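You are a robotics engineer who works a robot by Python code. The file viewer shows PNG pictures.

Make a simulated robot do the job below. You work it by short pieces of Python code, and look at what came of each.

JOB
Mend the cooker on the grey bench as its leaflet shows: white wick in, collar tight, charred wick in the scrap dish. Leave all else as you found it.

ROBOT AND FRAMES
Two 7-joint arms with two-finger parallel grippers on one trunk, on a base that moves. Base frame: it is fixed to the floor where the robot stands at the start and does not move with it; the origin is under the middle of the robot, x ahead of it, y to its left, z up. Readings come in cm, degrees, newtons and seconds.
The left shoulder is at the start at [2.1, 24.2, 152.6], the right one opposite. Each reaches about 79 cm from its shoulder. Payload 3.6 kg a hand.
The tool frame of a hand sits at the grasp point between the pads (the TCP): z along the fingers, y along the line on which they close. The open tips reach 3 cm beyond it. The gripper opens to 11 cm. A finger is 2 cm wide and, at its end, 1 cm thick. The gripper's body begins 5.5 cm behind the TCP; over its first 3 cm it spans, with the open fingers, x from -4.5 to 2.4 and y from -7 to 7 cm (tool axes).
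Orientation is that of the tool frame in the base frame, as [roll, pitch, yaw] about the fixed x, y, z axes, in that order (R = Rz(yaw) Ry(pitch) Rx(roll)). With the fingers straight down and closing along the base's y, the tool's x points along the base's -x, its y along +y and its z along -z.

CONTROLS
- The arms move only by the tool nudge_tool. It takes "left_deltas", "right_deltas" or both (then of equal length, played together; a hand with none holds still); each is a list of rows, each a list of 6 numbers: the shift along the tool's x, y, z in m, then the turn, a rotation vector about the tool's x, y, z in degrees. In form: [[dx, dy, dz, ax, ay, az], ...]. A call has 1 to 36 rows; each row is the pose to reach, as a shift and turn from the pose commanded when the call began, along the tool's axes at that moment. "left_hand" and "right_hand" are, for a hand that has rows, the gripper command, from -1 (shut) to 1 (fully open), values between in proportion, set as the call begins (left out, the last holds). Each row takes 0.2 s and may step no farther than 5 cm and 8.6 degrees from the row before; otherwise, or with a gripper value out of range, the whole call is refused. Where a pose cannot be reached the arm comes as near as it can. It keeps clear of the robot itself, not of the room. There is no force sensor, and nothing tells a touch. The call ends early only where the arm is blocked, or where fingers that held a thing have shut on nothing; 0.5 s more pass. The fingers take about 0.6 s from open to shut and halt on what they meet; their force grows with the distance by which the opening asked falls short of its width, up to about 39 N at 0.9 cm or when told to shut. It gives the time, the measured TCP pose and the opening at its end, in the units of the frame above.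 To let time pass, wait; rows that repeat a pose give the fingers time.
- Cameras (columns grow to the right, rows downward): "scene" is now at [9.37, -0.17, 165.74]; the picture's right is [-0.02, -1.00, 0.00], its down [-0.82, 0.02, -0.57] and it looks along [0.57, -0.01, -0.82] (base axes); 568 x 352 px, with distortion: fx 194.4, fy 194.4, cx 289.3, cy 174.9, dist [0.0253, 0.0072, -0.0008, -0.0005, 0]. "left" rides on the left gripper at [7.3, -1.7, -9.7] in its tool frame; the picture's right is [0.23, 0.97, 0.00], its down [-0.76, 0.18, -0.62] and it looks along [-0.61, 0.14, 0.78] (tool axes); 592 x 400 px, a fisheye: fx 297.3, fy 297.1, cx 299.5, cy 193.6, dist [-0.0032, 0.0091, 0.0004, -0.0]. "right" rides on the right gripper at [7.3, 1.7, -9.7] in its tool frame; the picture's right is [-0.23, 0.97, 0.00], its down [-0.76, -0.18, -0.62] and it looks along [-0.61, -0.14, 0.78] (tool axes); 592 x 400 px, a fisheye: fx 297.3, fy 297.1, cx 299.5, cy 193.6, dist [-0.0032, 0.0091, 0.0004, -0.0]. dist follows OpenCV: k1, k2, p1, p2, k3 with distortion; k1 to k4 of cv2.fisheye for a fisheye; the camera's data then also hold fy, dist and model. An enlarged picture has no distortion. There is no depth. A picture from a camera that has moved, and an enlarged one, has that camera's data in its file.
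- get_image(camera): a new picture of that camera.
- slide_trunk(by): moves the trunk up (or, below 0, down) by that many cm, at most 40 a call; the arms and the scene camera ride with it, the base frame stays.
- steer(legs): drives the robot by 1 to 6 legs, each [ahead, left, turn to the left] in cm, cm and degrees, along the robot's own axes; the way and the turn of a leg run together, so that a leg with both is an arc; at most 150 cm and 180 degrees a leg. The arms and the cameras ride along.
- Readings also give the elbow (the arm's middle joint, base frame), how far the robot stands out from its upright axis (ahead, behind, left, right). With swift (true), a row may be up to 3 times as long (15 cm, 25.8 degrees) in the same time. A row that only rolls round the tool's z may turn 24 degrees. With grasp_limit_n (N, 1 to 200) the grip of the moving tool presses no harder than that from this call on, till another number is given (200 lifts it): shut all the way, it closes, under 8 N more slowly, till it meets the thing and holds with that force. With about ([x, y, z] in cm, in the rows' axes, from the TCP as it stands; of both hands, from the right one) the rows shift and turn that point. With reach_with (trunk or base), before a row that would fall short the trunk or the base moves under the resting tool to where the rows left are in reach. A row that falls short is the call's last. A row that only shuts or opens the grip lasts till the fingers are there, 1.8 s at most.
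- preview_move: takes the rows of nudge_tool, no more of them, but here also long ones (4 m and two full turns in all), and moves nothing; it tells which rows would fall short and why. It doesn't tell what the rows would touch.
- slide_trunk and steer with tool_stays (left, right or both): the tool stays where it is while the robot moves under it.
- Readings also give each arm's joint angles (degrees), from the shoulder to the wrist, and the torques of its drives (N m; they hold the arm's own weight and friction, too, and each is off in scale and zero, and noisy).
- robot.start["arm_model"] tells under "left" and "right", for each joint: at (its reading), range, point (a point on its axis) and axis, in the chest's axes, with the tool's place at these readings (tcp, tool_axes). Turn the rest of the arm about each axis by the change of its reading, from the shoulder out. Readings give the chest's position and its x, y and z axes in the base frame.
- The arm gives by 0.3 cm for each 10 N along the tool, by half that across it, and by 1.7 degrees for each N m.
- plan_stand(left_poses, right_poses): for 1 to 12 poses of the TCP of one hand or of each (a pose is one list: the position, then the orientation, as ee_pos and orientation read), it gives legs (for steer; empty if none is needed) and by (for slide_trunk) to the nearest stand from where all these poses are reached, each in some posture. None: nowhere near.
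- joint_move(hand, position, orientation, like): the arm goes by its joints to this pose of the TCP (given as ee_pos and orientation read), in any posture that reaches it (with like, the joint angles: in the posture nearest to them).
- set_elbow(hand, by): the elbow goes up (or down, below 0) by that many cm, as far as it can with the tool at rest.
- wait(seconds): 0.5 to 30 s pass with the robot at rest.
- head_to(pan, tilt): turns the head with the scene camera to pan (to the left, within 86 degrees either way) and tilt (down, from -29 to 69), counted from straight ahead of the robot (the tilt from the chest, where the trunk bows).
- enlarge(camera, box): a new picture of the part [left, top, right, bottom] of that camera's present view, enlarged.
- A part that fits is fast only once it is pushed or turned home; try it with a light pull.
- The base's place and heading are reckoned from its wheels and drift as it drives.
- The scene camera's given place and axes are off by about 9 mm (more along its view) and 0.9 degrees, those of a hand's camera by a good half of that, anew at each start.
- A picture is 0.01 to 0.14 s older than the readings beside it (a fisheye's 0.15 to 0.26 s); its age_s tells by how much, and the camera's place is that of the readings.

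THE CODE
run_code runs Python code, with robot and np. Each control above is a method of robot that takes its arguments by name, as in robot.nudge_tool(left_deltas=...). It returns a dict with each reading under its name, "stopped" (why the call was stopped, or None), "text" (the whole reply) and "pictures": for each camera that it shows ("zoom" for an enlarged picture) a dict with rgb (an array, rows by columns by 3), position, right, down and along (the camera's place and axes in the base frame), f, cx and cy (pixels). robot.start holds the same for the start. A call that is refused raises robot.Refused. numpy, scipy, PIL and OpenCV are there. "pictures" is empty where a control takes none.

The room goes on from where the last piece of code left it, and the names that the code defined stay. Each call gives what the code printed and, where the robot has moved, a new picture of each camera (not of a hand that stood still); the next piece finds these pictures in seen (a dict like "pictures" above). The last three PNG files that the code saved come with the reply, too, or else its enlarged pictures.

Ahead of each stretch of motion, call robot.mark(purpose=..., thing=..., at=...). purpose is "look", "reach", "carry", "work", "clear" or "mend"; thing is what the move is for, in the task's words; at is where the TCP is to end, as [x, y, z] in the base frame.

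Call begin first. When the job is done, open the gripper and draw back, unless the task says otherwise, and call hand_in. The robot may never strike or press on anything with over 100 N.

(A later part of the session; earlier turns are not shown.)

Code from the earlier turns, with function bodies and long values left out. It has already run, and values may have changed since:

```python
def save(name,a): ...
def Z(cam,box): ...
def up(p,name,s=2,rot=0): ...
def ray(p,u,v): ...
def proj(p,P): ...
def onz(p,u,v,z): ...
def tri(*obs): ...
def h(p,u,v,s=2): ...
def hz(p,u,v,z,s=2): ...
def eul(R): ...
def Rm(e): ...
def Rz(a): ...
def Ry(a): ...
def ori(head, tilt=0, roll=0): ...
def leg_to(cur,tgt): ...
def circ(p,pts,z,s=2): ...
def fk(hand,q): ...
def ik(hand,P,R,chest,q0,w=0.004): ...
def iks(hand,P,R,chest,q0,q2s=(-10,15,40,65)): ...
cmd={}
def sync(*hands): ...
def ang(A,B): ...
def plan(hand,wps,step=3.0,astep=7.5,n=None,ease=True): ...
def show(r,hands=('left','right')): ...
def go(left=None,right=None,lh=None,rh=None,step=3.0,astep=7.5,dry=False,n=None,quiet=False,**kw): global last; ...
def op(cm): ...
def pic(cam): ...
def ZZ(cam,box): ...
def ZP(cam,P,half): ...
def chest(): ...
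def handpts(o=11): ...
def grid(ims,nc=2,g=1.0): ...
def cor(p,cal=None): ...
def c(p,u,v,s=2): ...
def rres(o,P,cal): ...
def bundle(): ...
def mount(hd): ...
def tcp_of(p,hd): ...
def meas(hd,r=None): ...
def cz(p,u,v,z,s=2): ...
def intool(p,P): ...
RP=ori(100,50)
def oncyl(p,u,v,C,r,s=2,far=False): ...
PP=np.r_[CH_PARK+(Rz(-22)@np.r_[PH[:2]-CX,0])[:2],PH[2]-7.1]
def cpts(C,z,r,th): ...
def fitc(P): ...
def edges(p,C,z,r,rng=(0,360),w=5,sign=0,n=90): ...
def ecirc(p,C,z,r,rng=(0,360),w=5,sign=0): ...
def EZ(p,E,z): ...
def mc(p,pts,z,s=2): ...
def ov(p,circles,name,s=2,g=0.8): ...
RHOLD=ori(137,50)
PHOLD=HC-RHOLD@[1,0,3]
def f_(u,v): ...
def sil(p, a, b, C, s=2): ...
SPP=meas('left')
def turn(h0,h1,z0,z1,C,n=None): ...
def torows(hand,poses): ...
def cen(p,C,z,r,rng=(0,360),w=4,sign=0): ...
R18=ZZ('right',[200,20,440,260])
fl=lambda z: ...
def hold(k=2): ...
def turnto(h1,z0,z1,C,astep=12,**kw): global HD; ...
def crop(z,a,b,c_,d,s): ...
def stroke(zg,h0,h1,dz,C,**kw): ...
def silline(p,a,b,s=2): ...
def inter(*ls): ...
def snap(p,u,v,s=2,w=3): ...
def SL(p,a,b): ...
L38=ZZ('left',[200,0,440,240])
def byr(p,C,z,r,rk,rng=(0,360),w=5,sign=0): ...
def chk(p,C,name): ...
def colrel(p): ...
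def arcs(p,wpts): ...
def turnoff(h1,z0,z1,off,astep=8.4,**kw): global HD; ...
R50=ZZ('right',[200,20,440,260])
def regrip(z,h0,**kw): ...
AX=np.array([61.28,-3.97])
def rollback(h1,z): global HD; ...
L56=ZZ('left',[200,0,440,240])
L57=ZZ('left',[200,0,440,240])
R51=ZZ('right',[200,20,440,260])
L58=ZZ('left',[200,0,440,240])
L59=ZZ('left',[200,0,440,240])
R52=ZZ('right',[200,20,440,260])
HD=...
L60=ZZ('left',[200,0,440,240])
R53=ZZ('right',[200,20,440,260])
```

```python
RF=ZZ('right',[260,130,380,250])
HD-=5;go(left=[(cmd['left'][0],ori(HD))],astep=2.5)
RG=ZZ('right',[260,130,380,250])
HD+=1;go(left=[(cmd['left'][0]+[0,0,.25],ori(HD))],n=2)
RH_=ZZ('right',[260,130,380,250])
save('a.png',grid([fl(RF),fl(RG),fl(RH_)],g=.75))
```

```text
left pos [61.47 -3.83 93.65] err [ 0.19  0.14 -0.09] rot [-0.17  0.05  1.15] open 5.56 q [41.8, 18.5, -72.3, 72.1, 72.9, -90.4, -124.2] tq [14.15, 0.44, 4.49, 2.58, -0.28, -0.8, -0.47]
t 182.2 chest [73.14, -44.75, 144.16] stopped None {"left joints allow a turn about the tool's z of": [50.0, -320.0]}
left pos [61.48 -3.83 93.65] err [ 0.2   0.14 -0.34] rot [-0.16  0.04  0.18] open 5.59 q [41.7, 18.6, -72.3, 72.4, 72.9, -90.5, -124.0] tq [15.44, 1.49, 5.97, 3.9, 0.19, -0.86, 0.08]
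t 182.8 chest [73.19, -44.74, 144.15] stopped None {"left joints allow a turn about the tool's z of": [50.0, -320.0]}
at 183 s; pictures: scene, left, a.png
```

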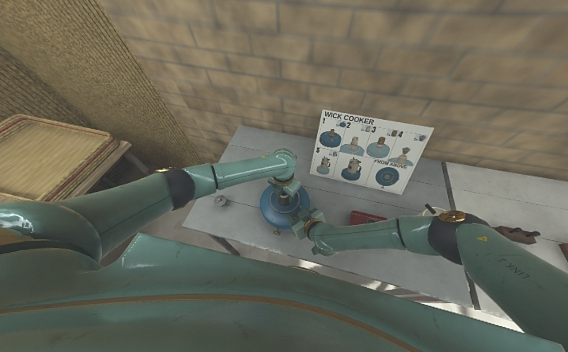

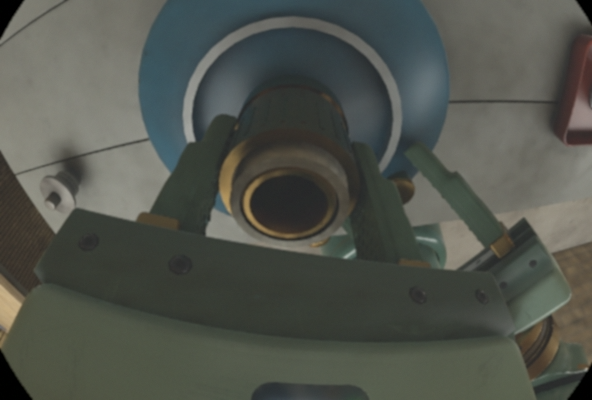

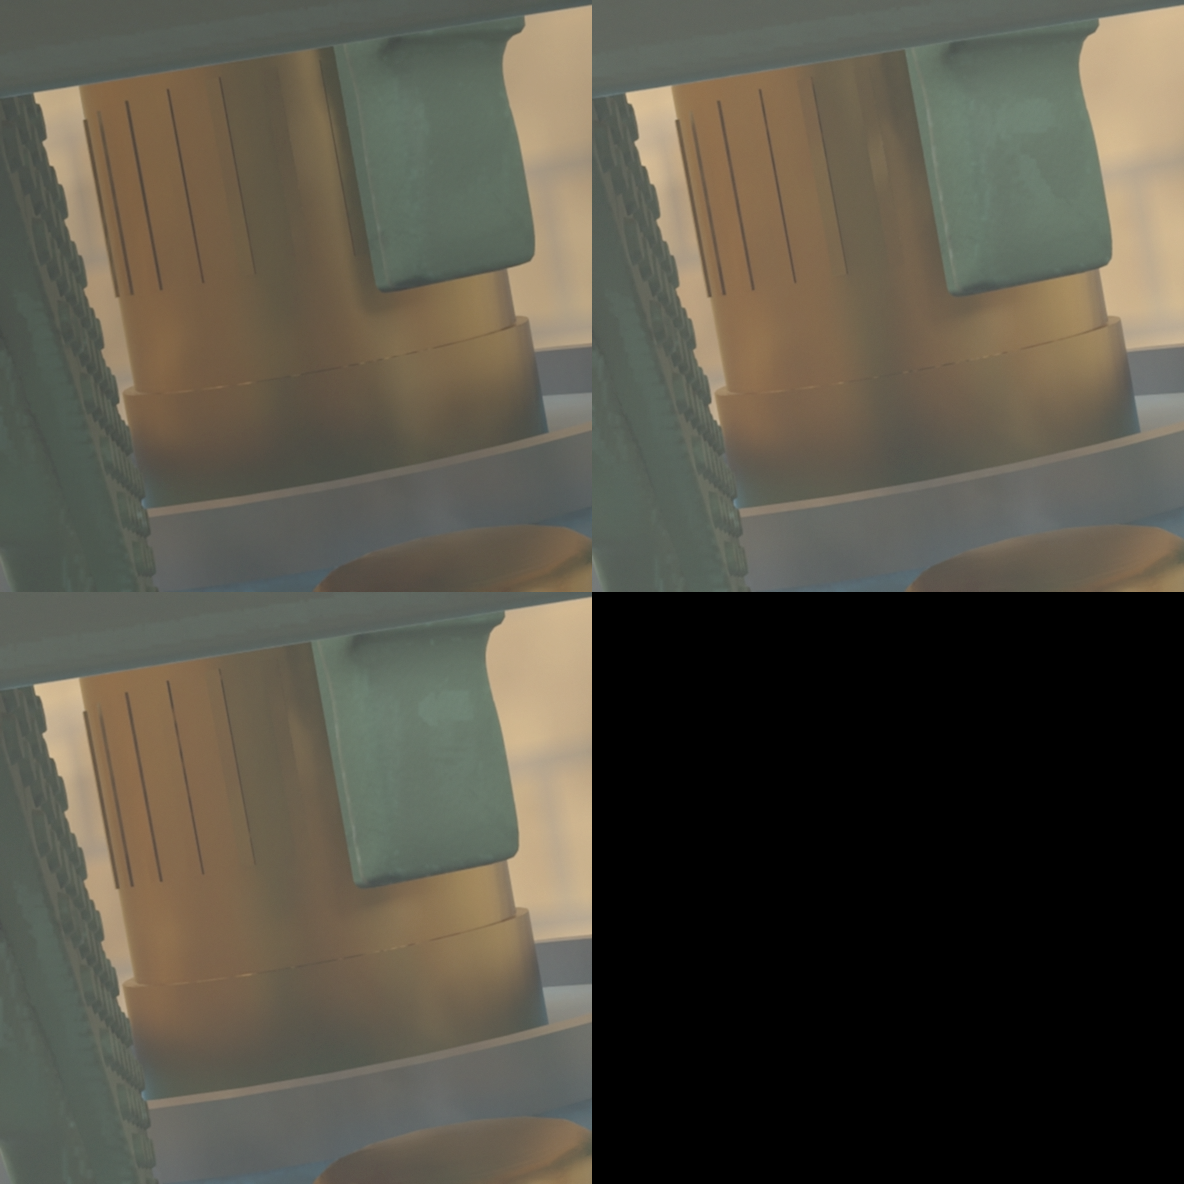

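```python
robot.mark(purpose='clear',thing='collar',at=[61.3,-4,100])
go(left=[(cmd['left'][0],None)],lh=op(7.5),n=1,quiet=True)
print('spreader seen at',cz(L38,273,1144,85.3),SPP[0])
robot.mark(purpose='reach',thing='flame spreader',at=[33.95,-8.7,87.1])
RS=ori(-80);PR1=np.array([94,-17,99.]);RR1=ori(122,50)
kw=dict(left=[(np.r_[AX,100.5],ori(-106),2.2),([54,-5,101.5],ori(-98)),([38,-8,97],ori(-83)),([34,-8.7,92],RS,2)],right=[(PHOLD+[1,-1,3.5],RHOLD,1.5),(PHOLD+[8,-5,7],ori(134,50)),(PR1,RR1)])
go(**kw,dry=True);go(**kw)
L61=ZP('left',[33.95,-8.7,84],70);up(L61,'a.png');R54=ZP('right',[61.3,-3.9,92],45);up(R54,'b.png',2,2)
```

```text
spreader seen at [34.01 -8.7  85.3 ] [33.92 -8.67 87.02]
16 every row is in reach
left pos [34.21 -8.61 91.83] err [ 0.21  0.09 -0.17] rot [-0.28  0.07  0.01] open 7.53 q [29.4, 51.3, -61.4, 78.6, 78.5, -72.9, -124.8] tq [10.65, 9.16, 5.46, 1.22, 0.06, -0.23, 0.21]
right pos [ 94.11 -16.88  98.92] err [ 0.11  0.12 -0.08] rot [-0.15 -0.11 -0.08] open 5.21 q [49.1, 60.2, -122.2, 118.8, 122.6, 52.7, -86.4] tq [6.75, 5.9, 1.54, 3.64, -0.31, -0.1, -0.35]
t 187.6 chest [72.95, -44.78, 143.92] stopped None {"left joints allow a turn about the tool's z of": [50.0, -300.0], "right joints allow a turn about the tool's z of": [310.0, -90.0]}
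at 188 s; pictures: scene, right, left, a.png, b.png
```

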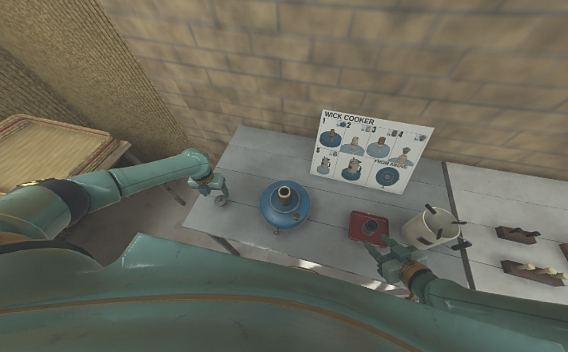

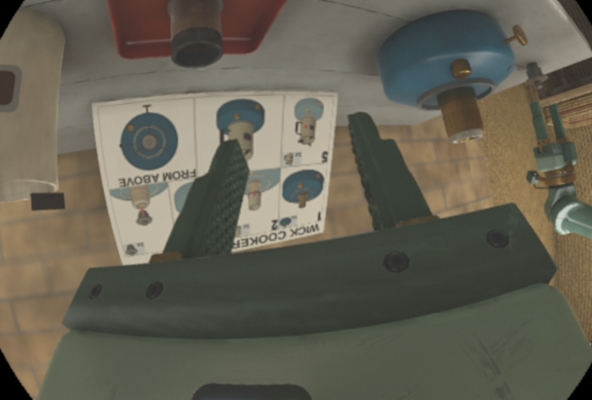

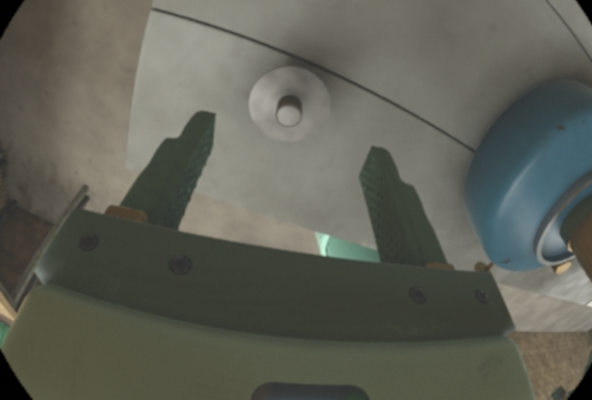

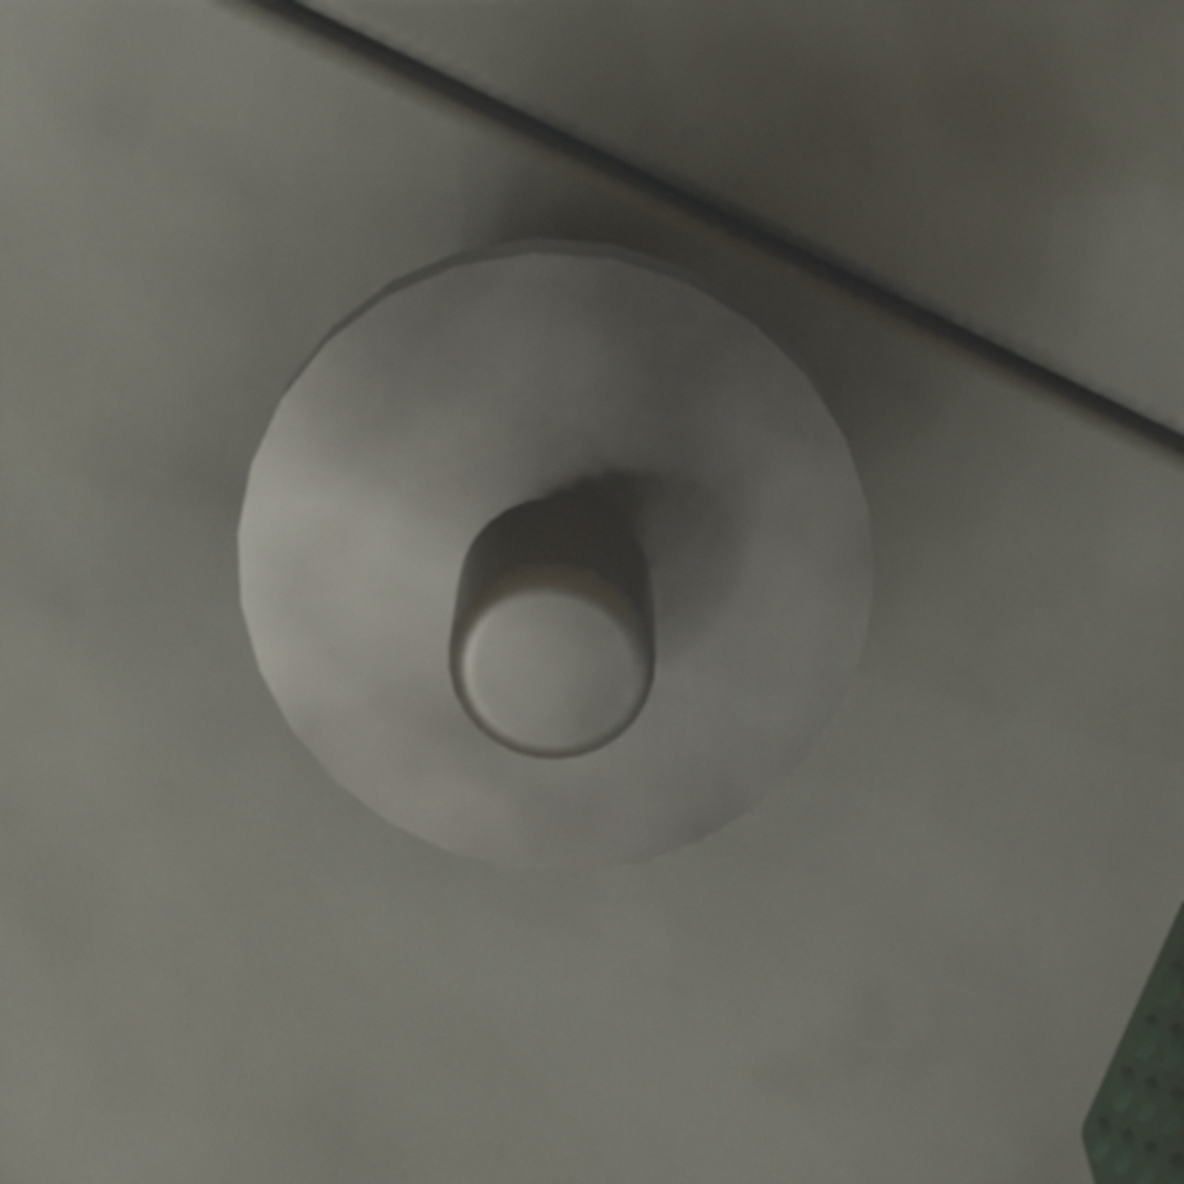

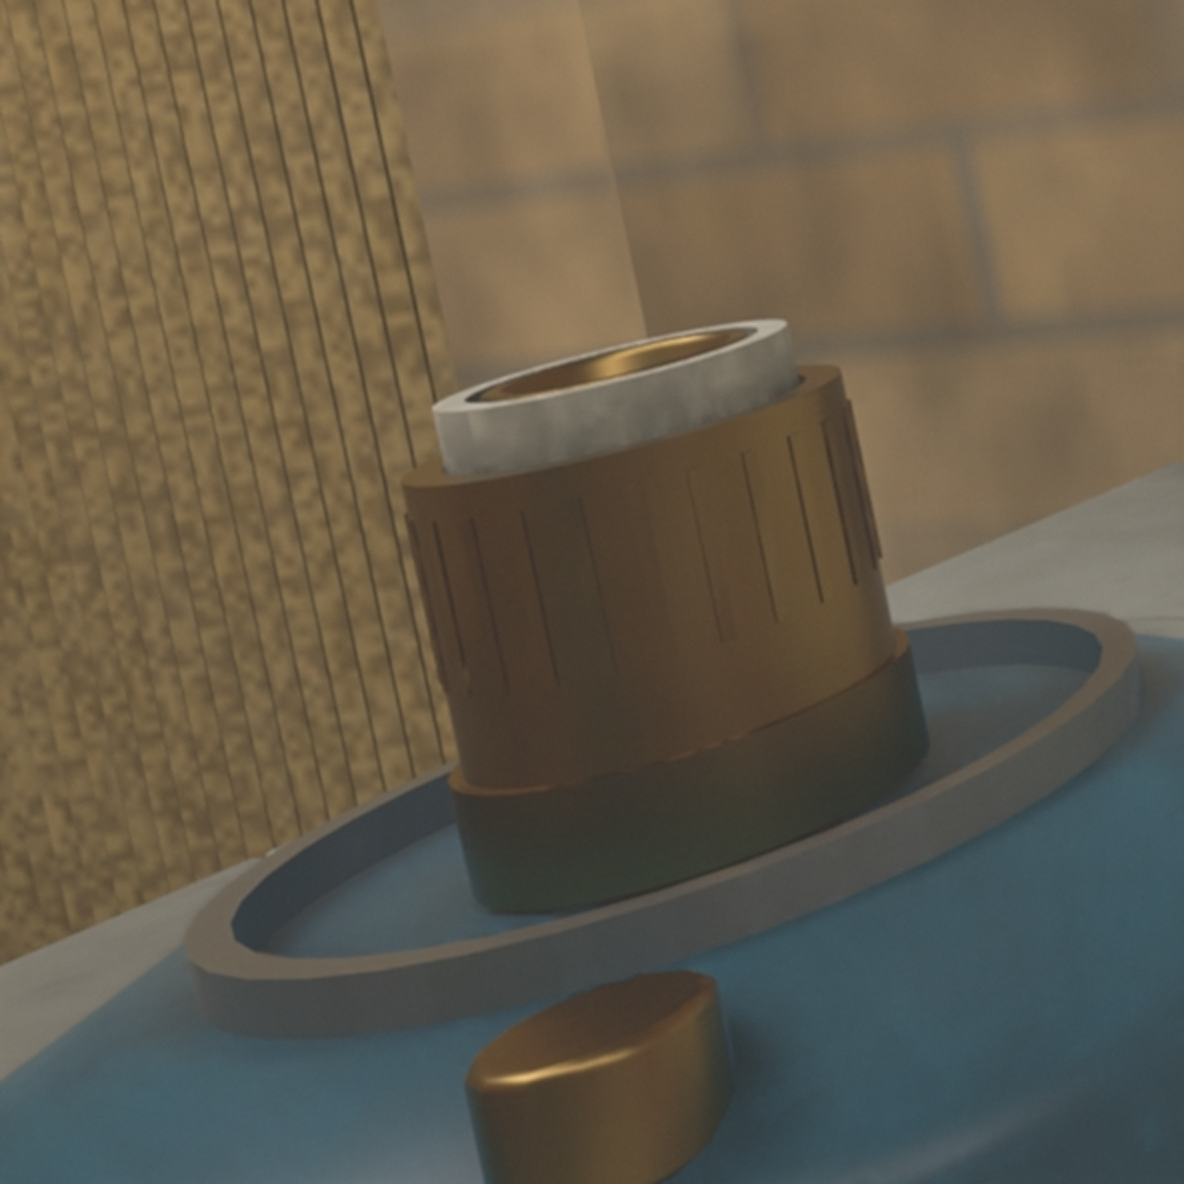

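```python
f=mc(L61,[(237,545),(280,405),(390,297),(545,253),(690,282),(810,380),(873,560),(830,735),(655,859),(450,850),(290,725)],83.7);print(f)
o=cor(L61)['position'];D=o+(np.r_[f[:2],83.7]-o)*2.60/f[2];print(D,cz(L61,553,662,85.2))
e=L61['tcp'][0]-cmd['left'][0];PS=np.r_[D[:2]-e[:2],87.15];print(PS)
go(left=[(PS,RS,1.5)],lh=op(3.0))
L62=ZZ('left',[200,20,380,200]);up(L62,'a.png');R55=ZP('right',[33.95,-8.7,84],22);up(R55,'b.png',2,2)
```

```text
[34.03 -8.79  2.62  0.01]
[34.   -8.73 83.87] [34.01 -8.74 85.2 ]
[33.8  -8.82 87.15]
left pos [33.99 -8.66 86.94] err [ 0.19  0.16 -0.21] rot [-0.3   0.1  -0.02] open 2.99 q [28.2, 44.7, -61.7, 65.9, 75.8, -65.9, -132.8] tq [10.74, 8.17, 4.68, 1.34, -0.01, -0.14, 0.18]
t 189.0 chest [72.95, -44.78, 143.92] stopped None {"left joints allow a turn about the tool's z of": [40.0, -360.0]}
at 189 s; pictures: scene, left, a.png, b.png
```

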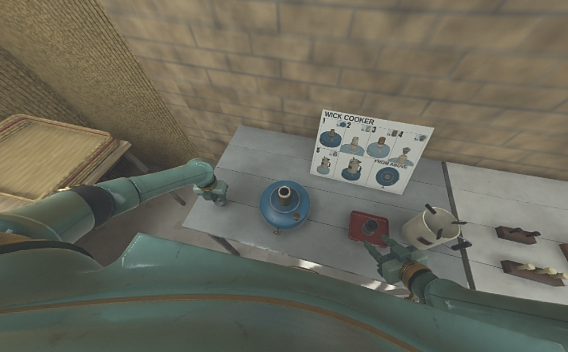

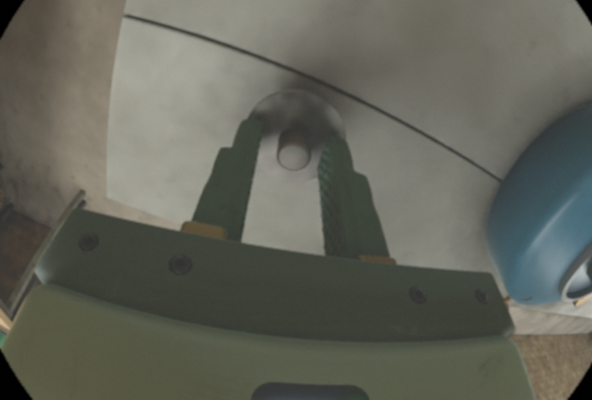

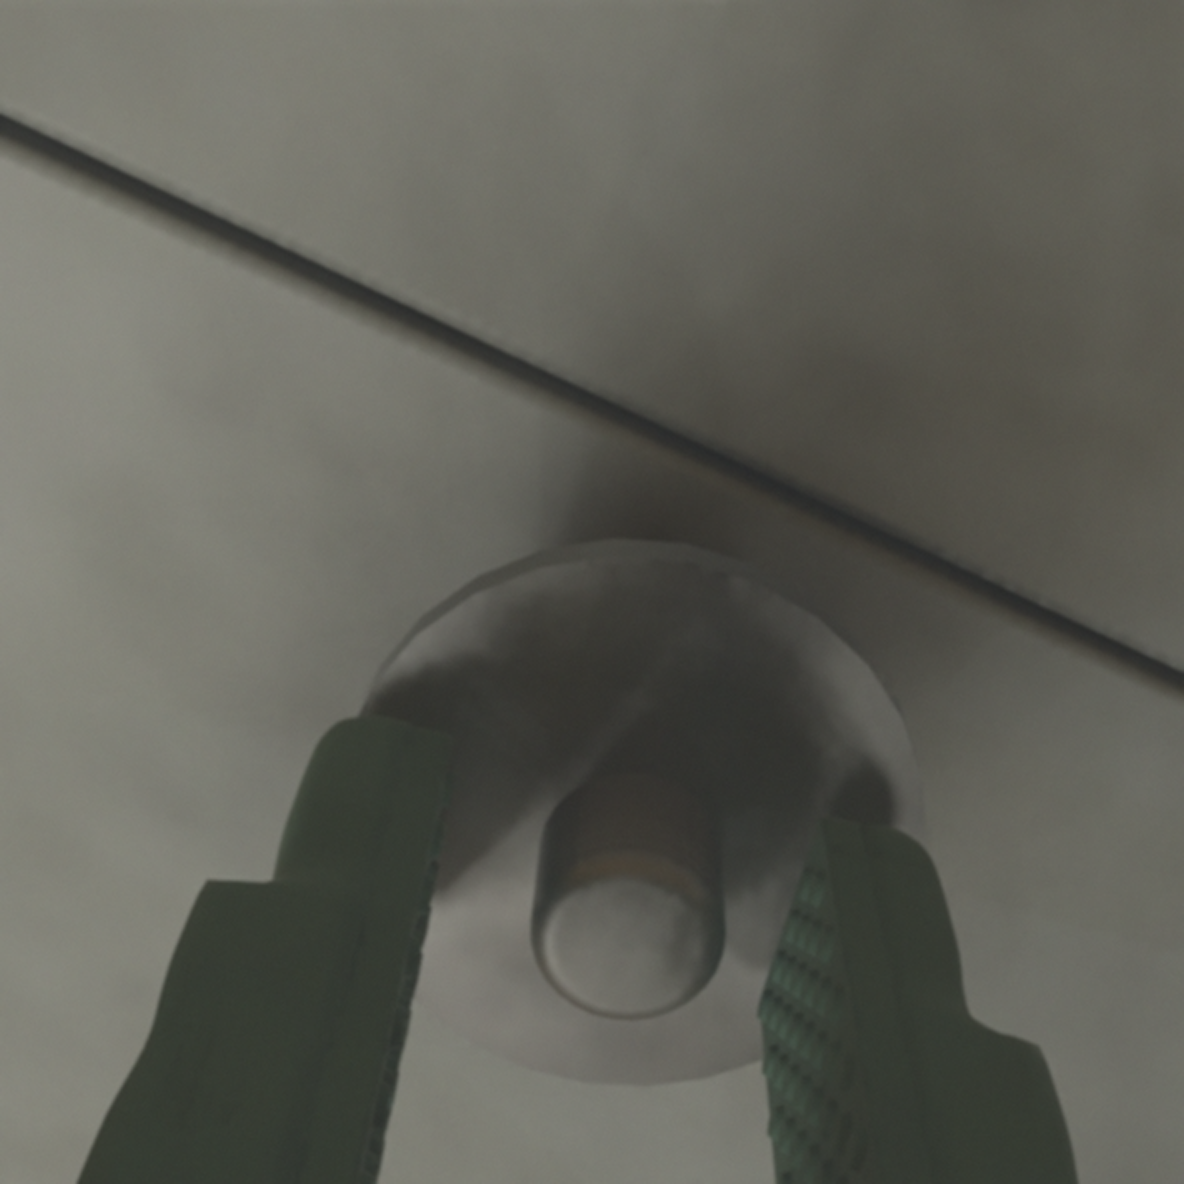

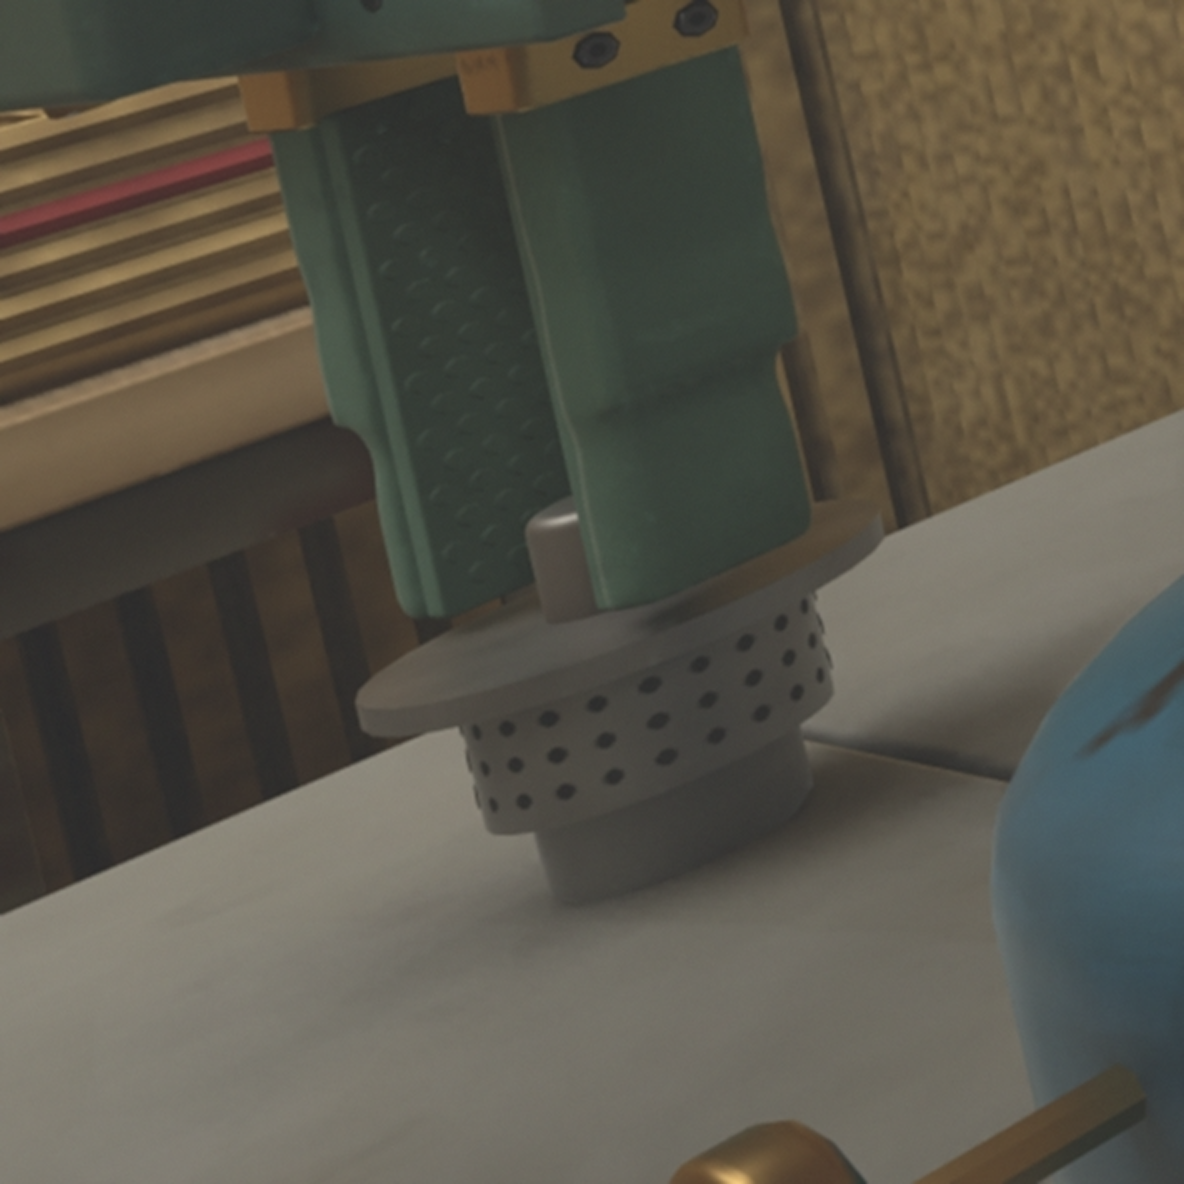

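```python
go(left=[(PS+[.08,0,0],None)],lh=-1,n=2)
L63=ZZ('left',[200,20,380,200])
robot.mark(purpose='carry',thing='flame spreader',at=[61.3,-3.95,100.6])
PT_=np.array([61.3,-4.0,102.7])
kw=dict(left=[(PS+[0,0,3],None,2),(PS+[3,.5,12],None),([48,-6,104],None),(PT_+[-2,-.3,1.8],None),(PT_,None,1.2)]);go(**kw,dry=True);go(**kw)
L64=ZZ('left',[200,0,400,200]);R56=ZP('right',[61.3,-3.9,96],30);S26=ZP('scene',[61.3,-3.9,96],16)
up(L64,'a.png');up(R56,'b.png');up(S26,'c.png')
```

```text
left pos [33.99 -8.63 86.99] err [ 0.11  0.18 -0.16] rot [-0.3   0.1  -0.02] open 1.45 q [28.2, 44.7, -61.7, 66.0, 75.8, -66.0, -132.7] tq [11.16, 8.59, 5.07, 1.13, 0.12, -0.22, 0.15]
t 189.7 chest [72.95, -44.78, 143.92] stopped None {"left joints allow a turn about the tool's z of": [40.0, -360.0]}
16 every row is in reach
left pos [ 61.4   -3.99 102.59] err [ 0.1   0.01 -0.11] rot [-0.13  0.23  0.03] open 1.45 q [47.9, 24.3, -71.5, 89.1, 85.3, -106.3, -78.0] tq [14.19, 1.33, 6.2, 3.15, -0.03, -0.15, 0.18]
t 193.3 chest [72.96, -44.77, 143.92] stopped None {"left joints allow a turn about the tool's z of": [90.0, -250.0]}
at 193 s; pictures: scene, left, a.png, b.png, c.png
```

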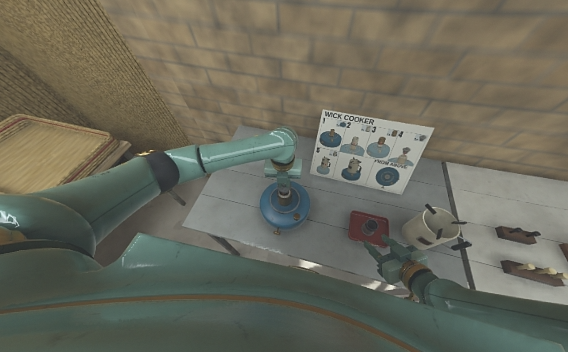

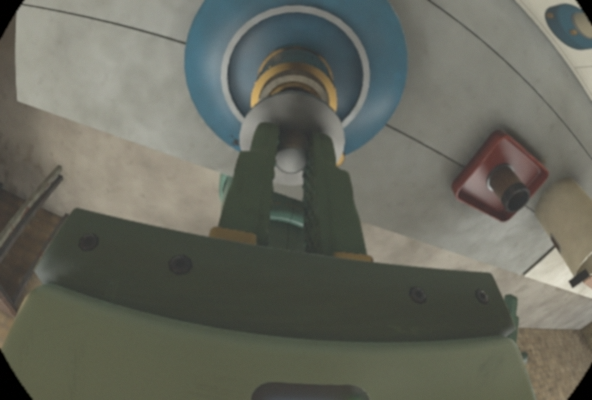

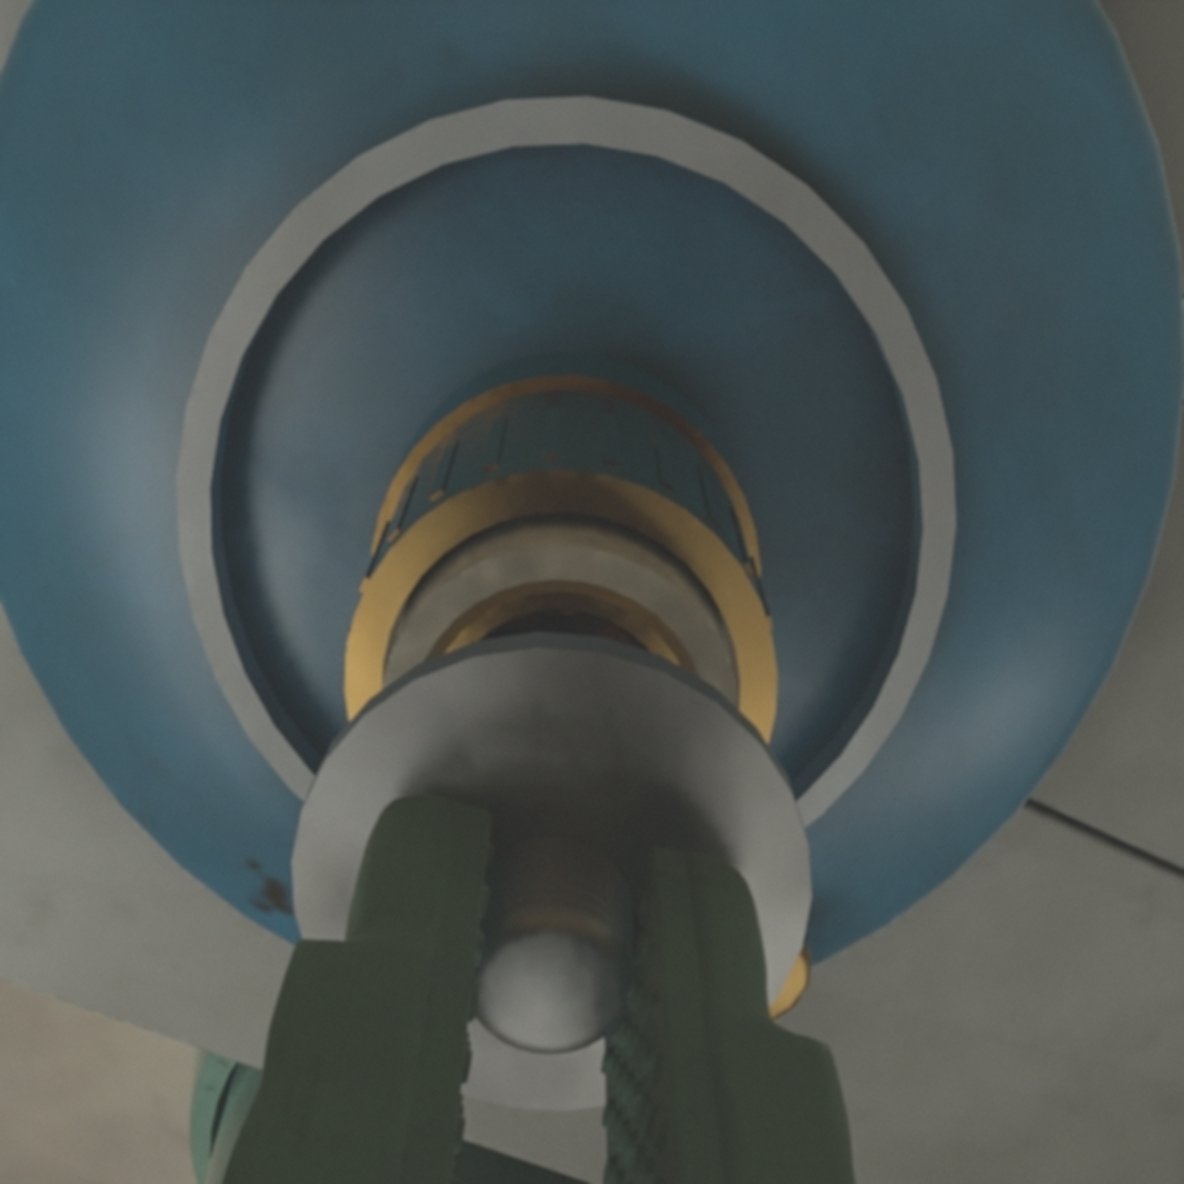

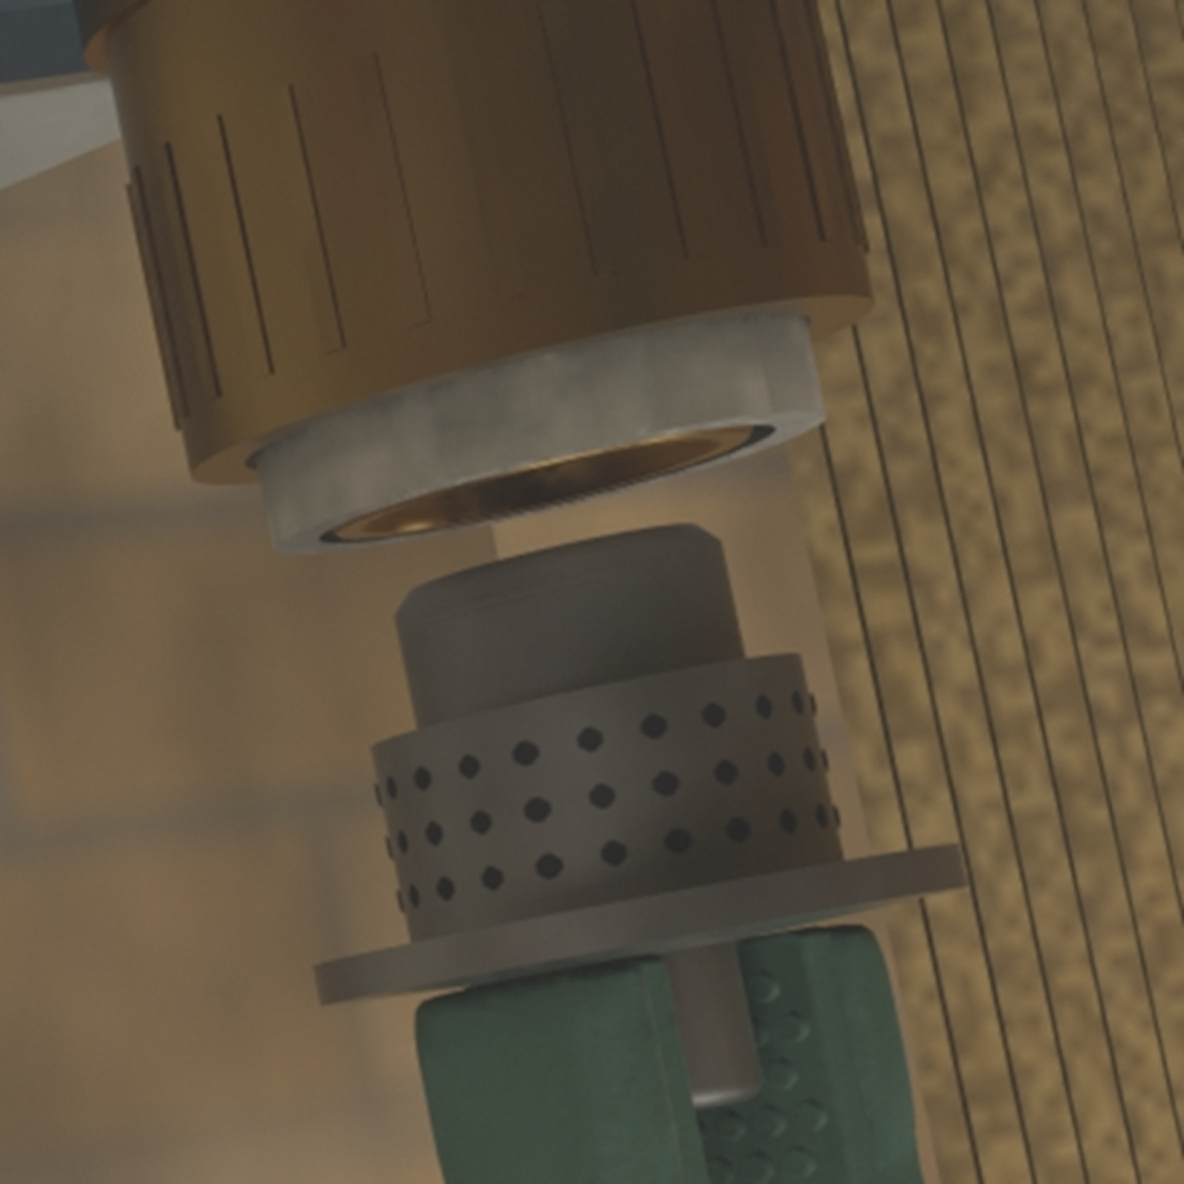

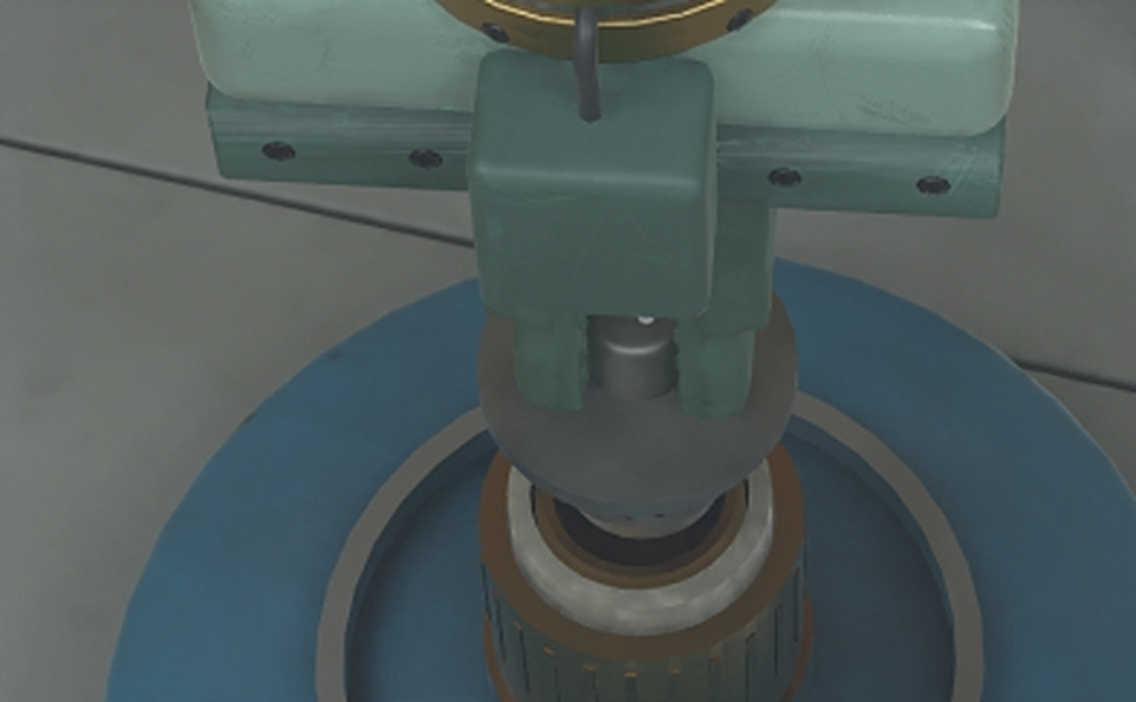

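```python
A=inter(SL(L64,(344,690),(777,700)),SL(R56,(186,455),(871,280)));B=inter(SL(L64,(292,875),(811,890)),SL(R56,(404,665),(732,595)));print(A,B)
d=A[0]-B[0];print(d)
if np.linalg.norm(d)<0.3:
    PT_=PT_+np.r_[0.8*d,0]
    go(left=[(PT_+[0,0,-.2],None,.2),(np.r_[PT_[:2],100.65],None,.4)]);PT_[2]=100.65
    R57=ZP('right',[61.3,-3.9,96],30);up(R57,'a.png',2,2)
```

```text
(array([61.42, -3.99]), array([2.62, 2.78])) (array([61.41, -3.97]), array([2.51, 1.33]))
[ 0.01 -0.02]
left pos [ 61.44  -4.06 100.57] err [ 0.13 -0.04 -0.08] rot [-0.15  0.1  -0.09] open 1.45 q [46.3, 23.4, -71.6, 86.0, 82.3, -103.1, -81.1] tq [14.01, 0.88, 5.68, 2.19, 0.05, -0.23, 0.12]
t 194.9 chest [72.96, -44.78, 143.92] stopped None {"left joints allow a turn about the tool's z of": [90.0, -270.0]}
at 195 s; pictures: scene, left, a.png
```

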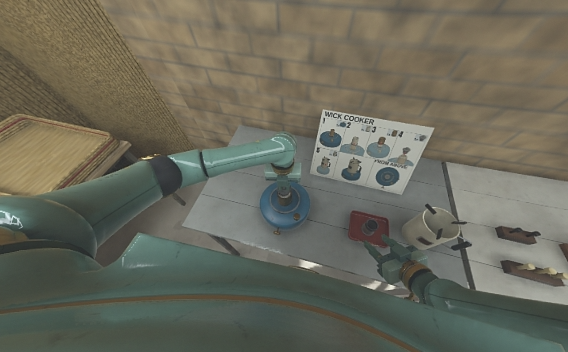

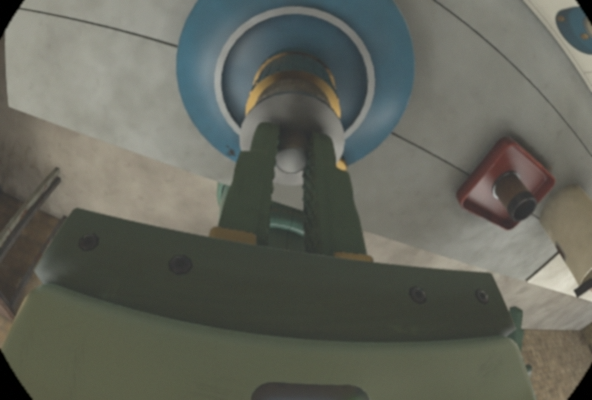

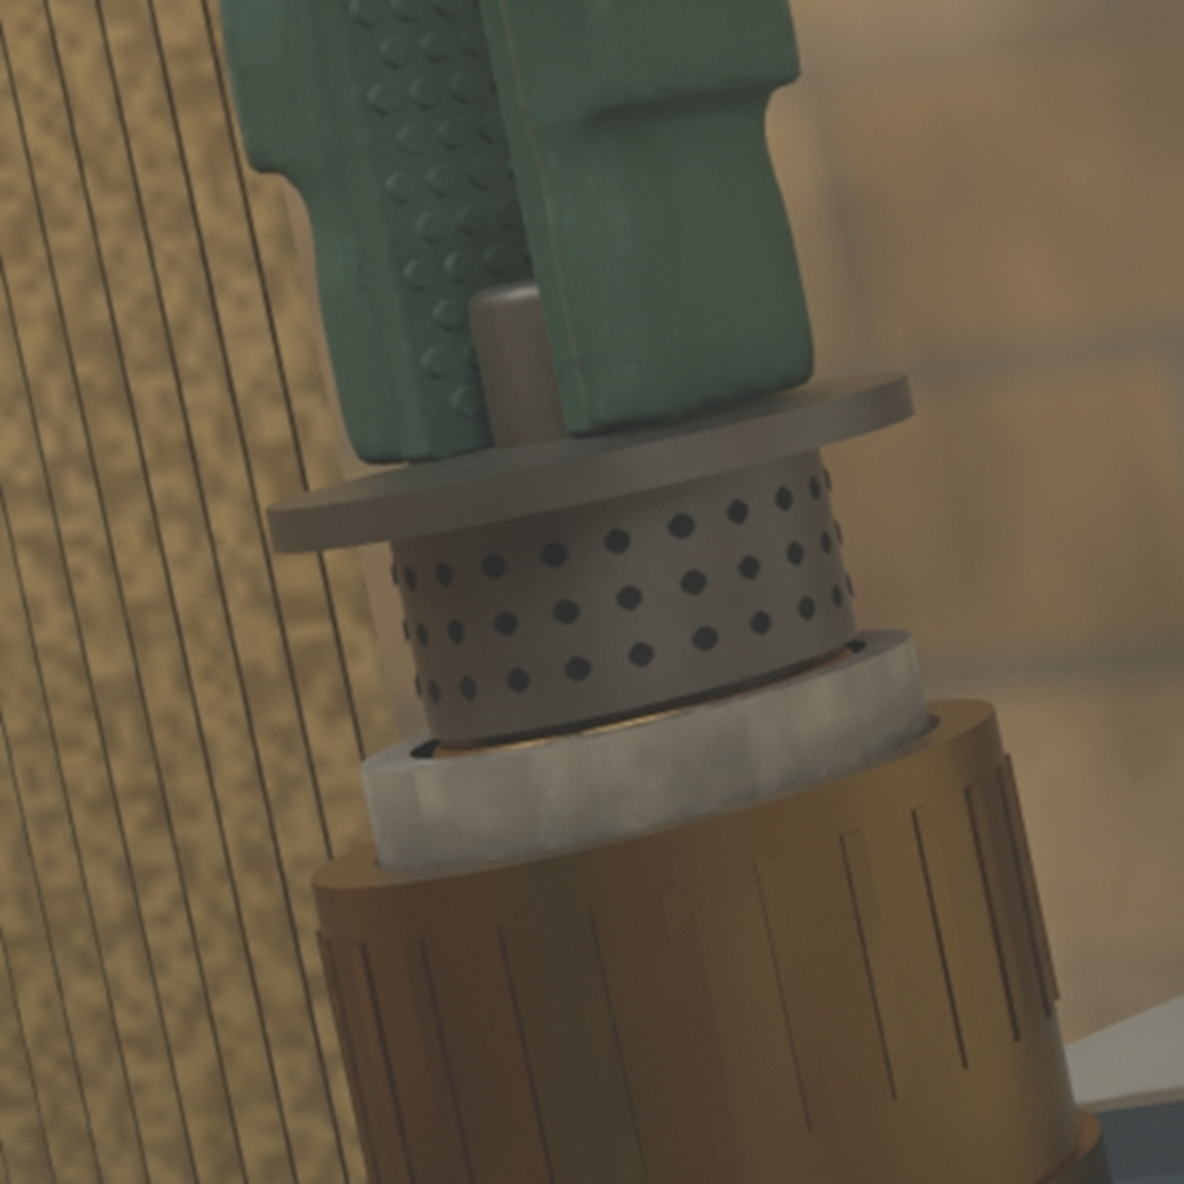

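```python
go(left=[(PT_+[0,0,-.27],None,.15)])
R58=ZP('right',[61.3,-3.9,96],30)
robot.mark(purpose='clear',thing='flame spreader',at=[42,-7,102])
go(left=[(PT_,None)],lh=1,n=1,quiet=True)
R59=ZP('right',[61.3,-3.9,96],30);save('a.png',grid([fl(R58),fl(R59)],g=.7))
robot.mark(purpose='reach',thing='chimney handle',at=list(PP))
kw=dict(left=[(PT_+[0,0,4],ori(-76),2),([52,-5,106],ori(-42,8)),([42,-7,102],ori(10,30))],right=[([105,-19.5,99],ori(113,50)),([120,-18.5,97],ori(103,50)),(PP-7*RP[:,2],RP)])
go(**kw,dry=True);go(**kw,rh=op(4.0))
R60=ZZ('right',[215,0,455,240]);up(R60,'b.png');S27=ZZ('scene',[252,162,332,247]);up(S27,'c.png')
```

```text
left pos [ 61.45  -4.06 100.57] err [ 0.14 -0.04  0.19] rot [-0.17  0.11 -0.1 ] open 1.45 q [46.3, 23.3, -71.6, 85.8, 82.3, -103.0, -81.2] tq [12.68, 0.78, 4.41, 1.98, -0.05, -0.06, 0.18]
t 195.6 chest [73.07, -44.79, 144.05] stopped None {"left joints allow a turn about the tool's z of": [90.0, -280.0]}
16 every row is in reach
left pos [ 42.08  -7.1  101.82] err [ 0.08 -0.1  -0.18] rot [-0.11 -0.08  0.03] open 11.03 q [24.4, 58.0, -47.6, 91.6, 106.6, -68.6, -48.4] tq [10.18, 9.35, 6.45, 1.69, 0.43, 0.01, 0.09]
right pos [125.7  -12.68  93.15] err [ 0.28  0.02 -0.1 ] rot [0.3  0.08 0.  ] open 3.98 q [43.9, 69.2, -122.2, 71.8, 77.3, 44.0, -7.6] tq [6.47, 10.64, 1.07, -1.46, 0.08, 0.31, -0.24]
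t 200.4 chest [73.03, -44.77, 144.15] stopped None {"left joints allow a turn about the tool's z of": [120.0, -220.0], "right joints allow a turn about the tool's z of": [180.0, -160.0]}
at 200 s; pictures: scene, right, left, a.png, b.png, c.png
```

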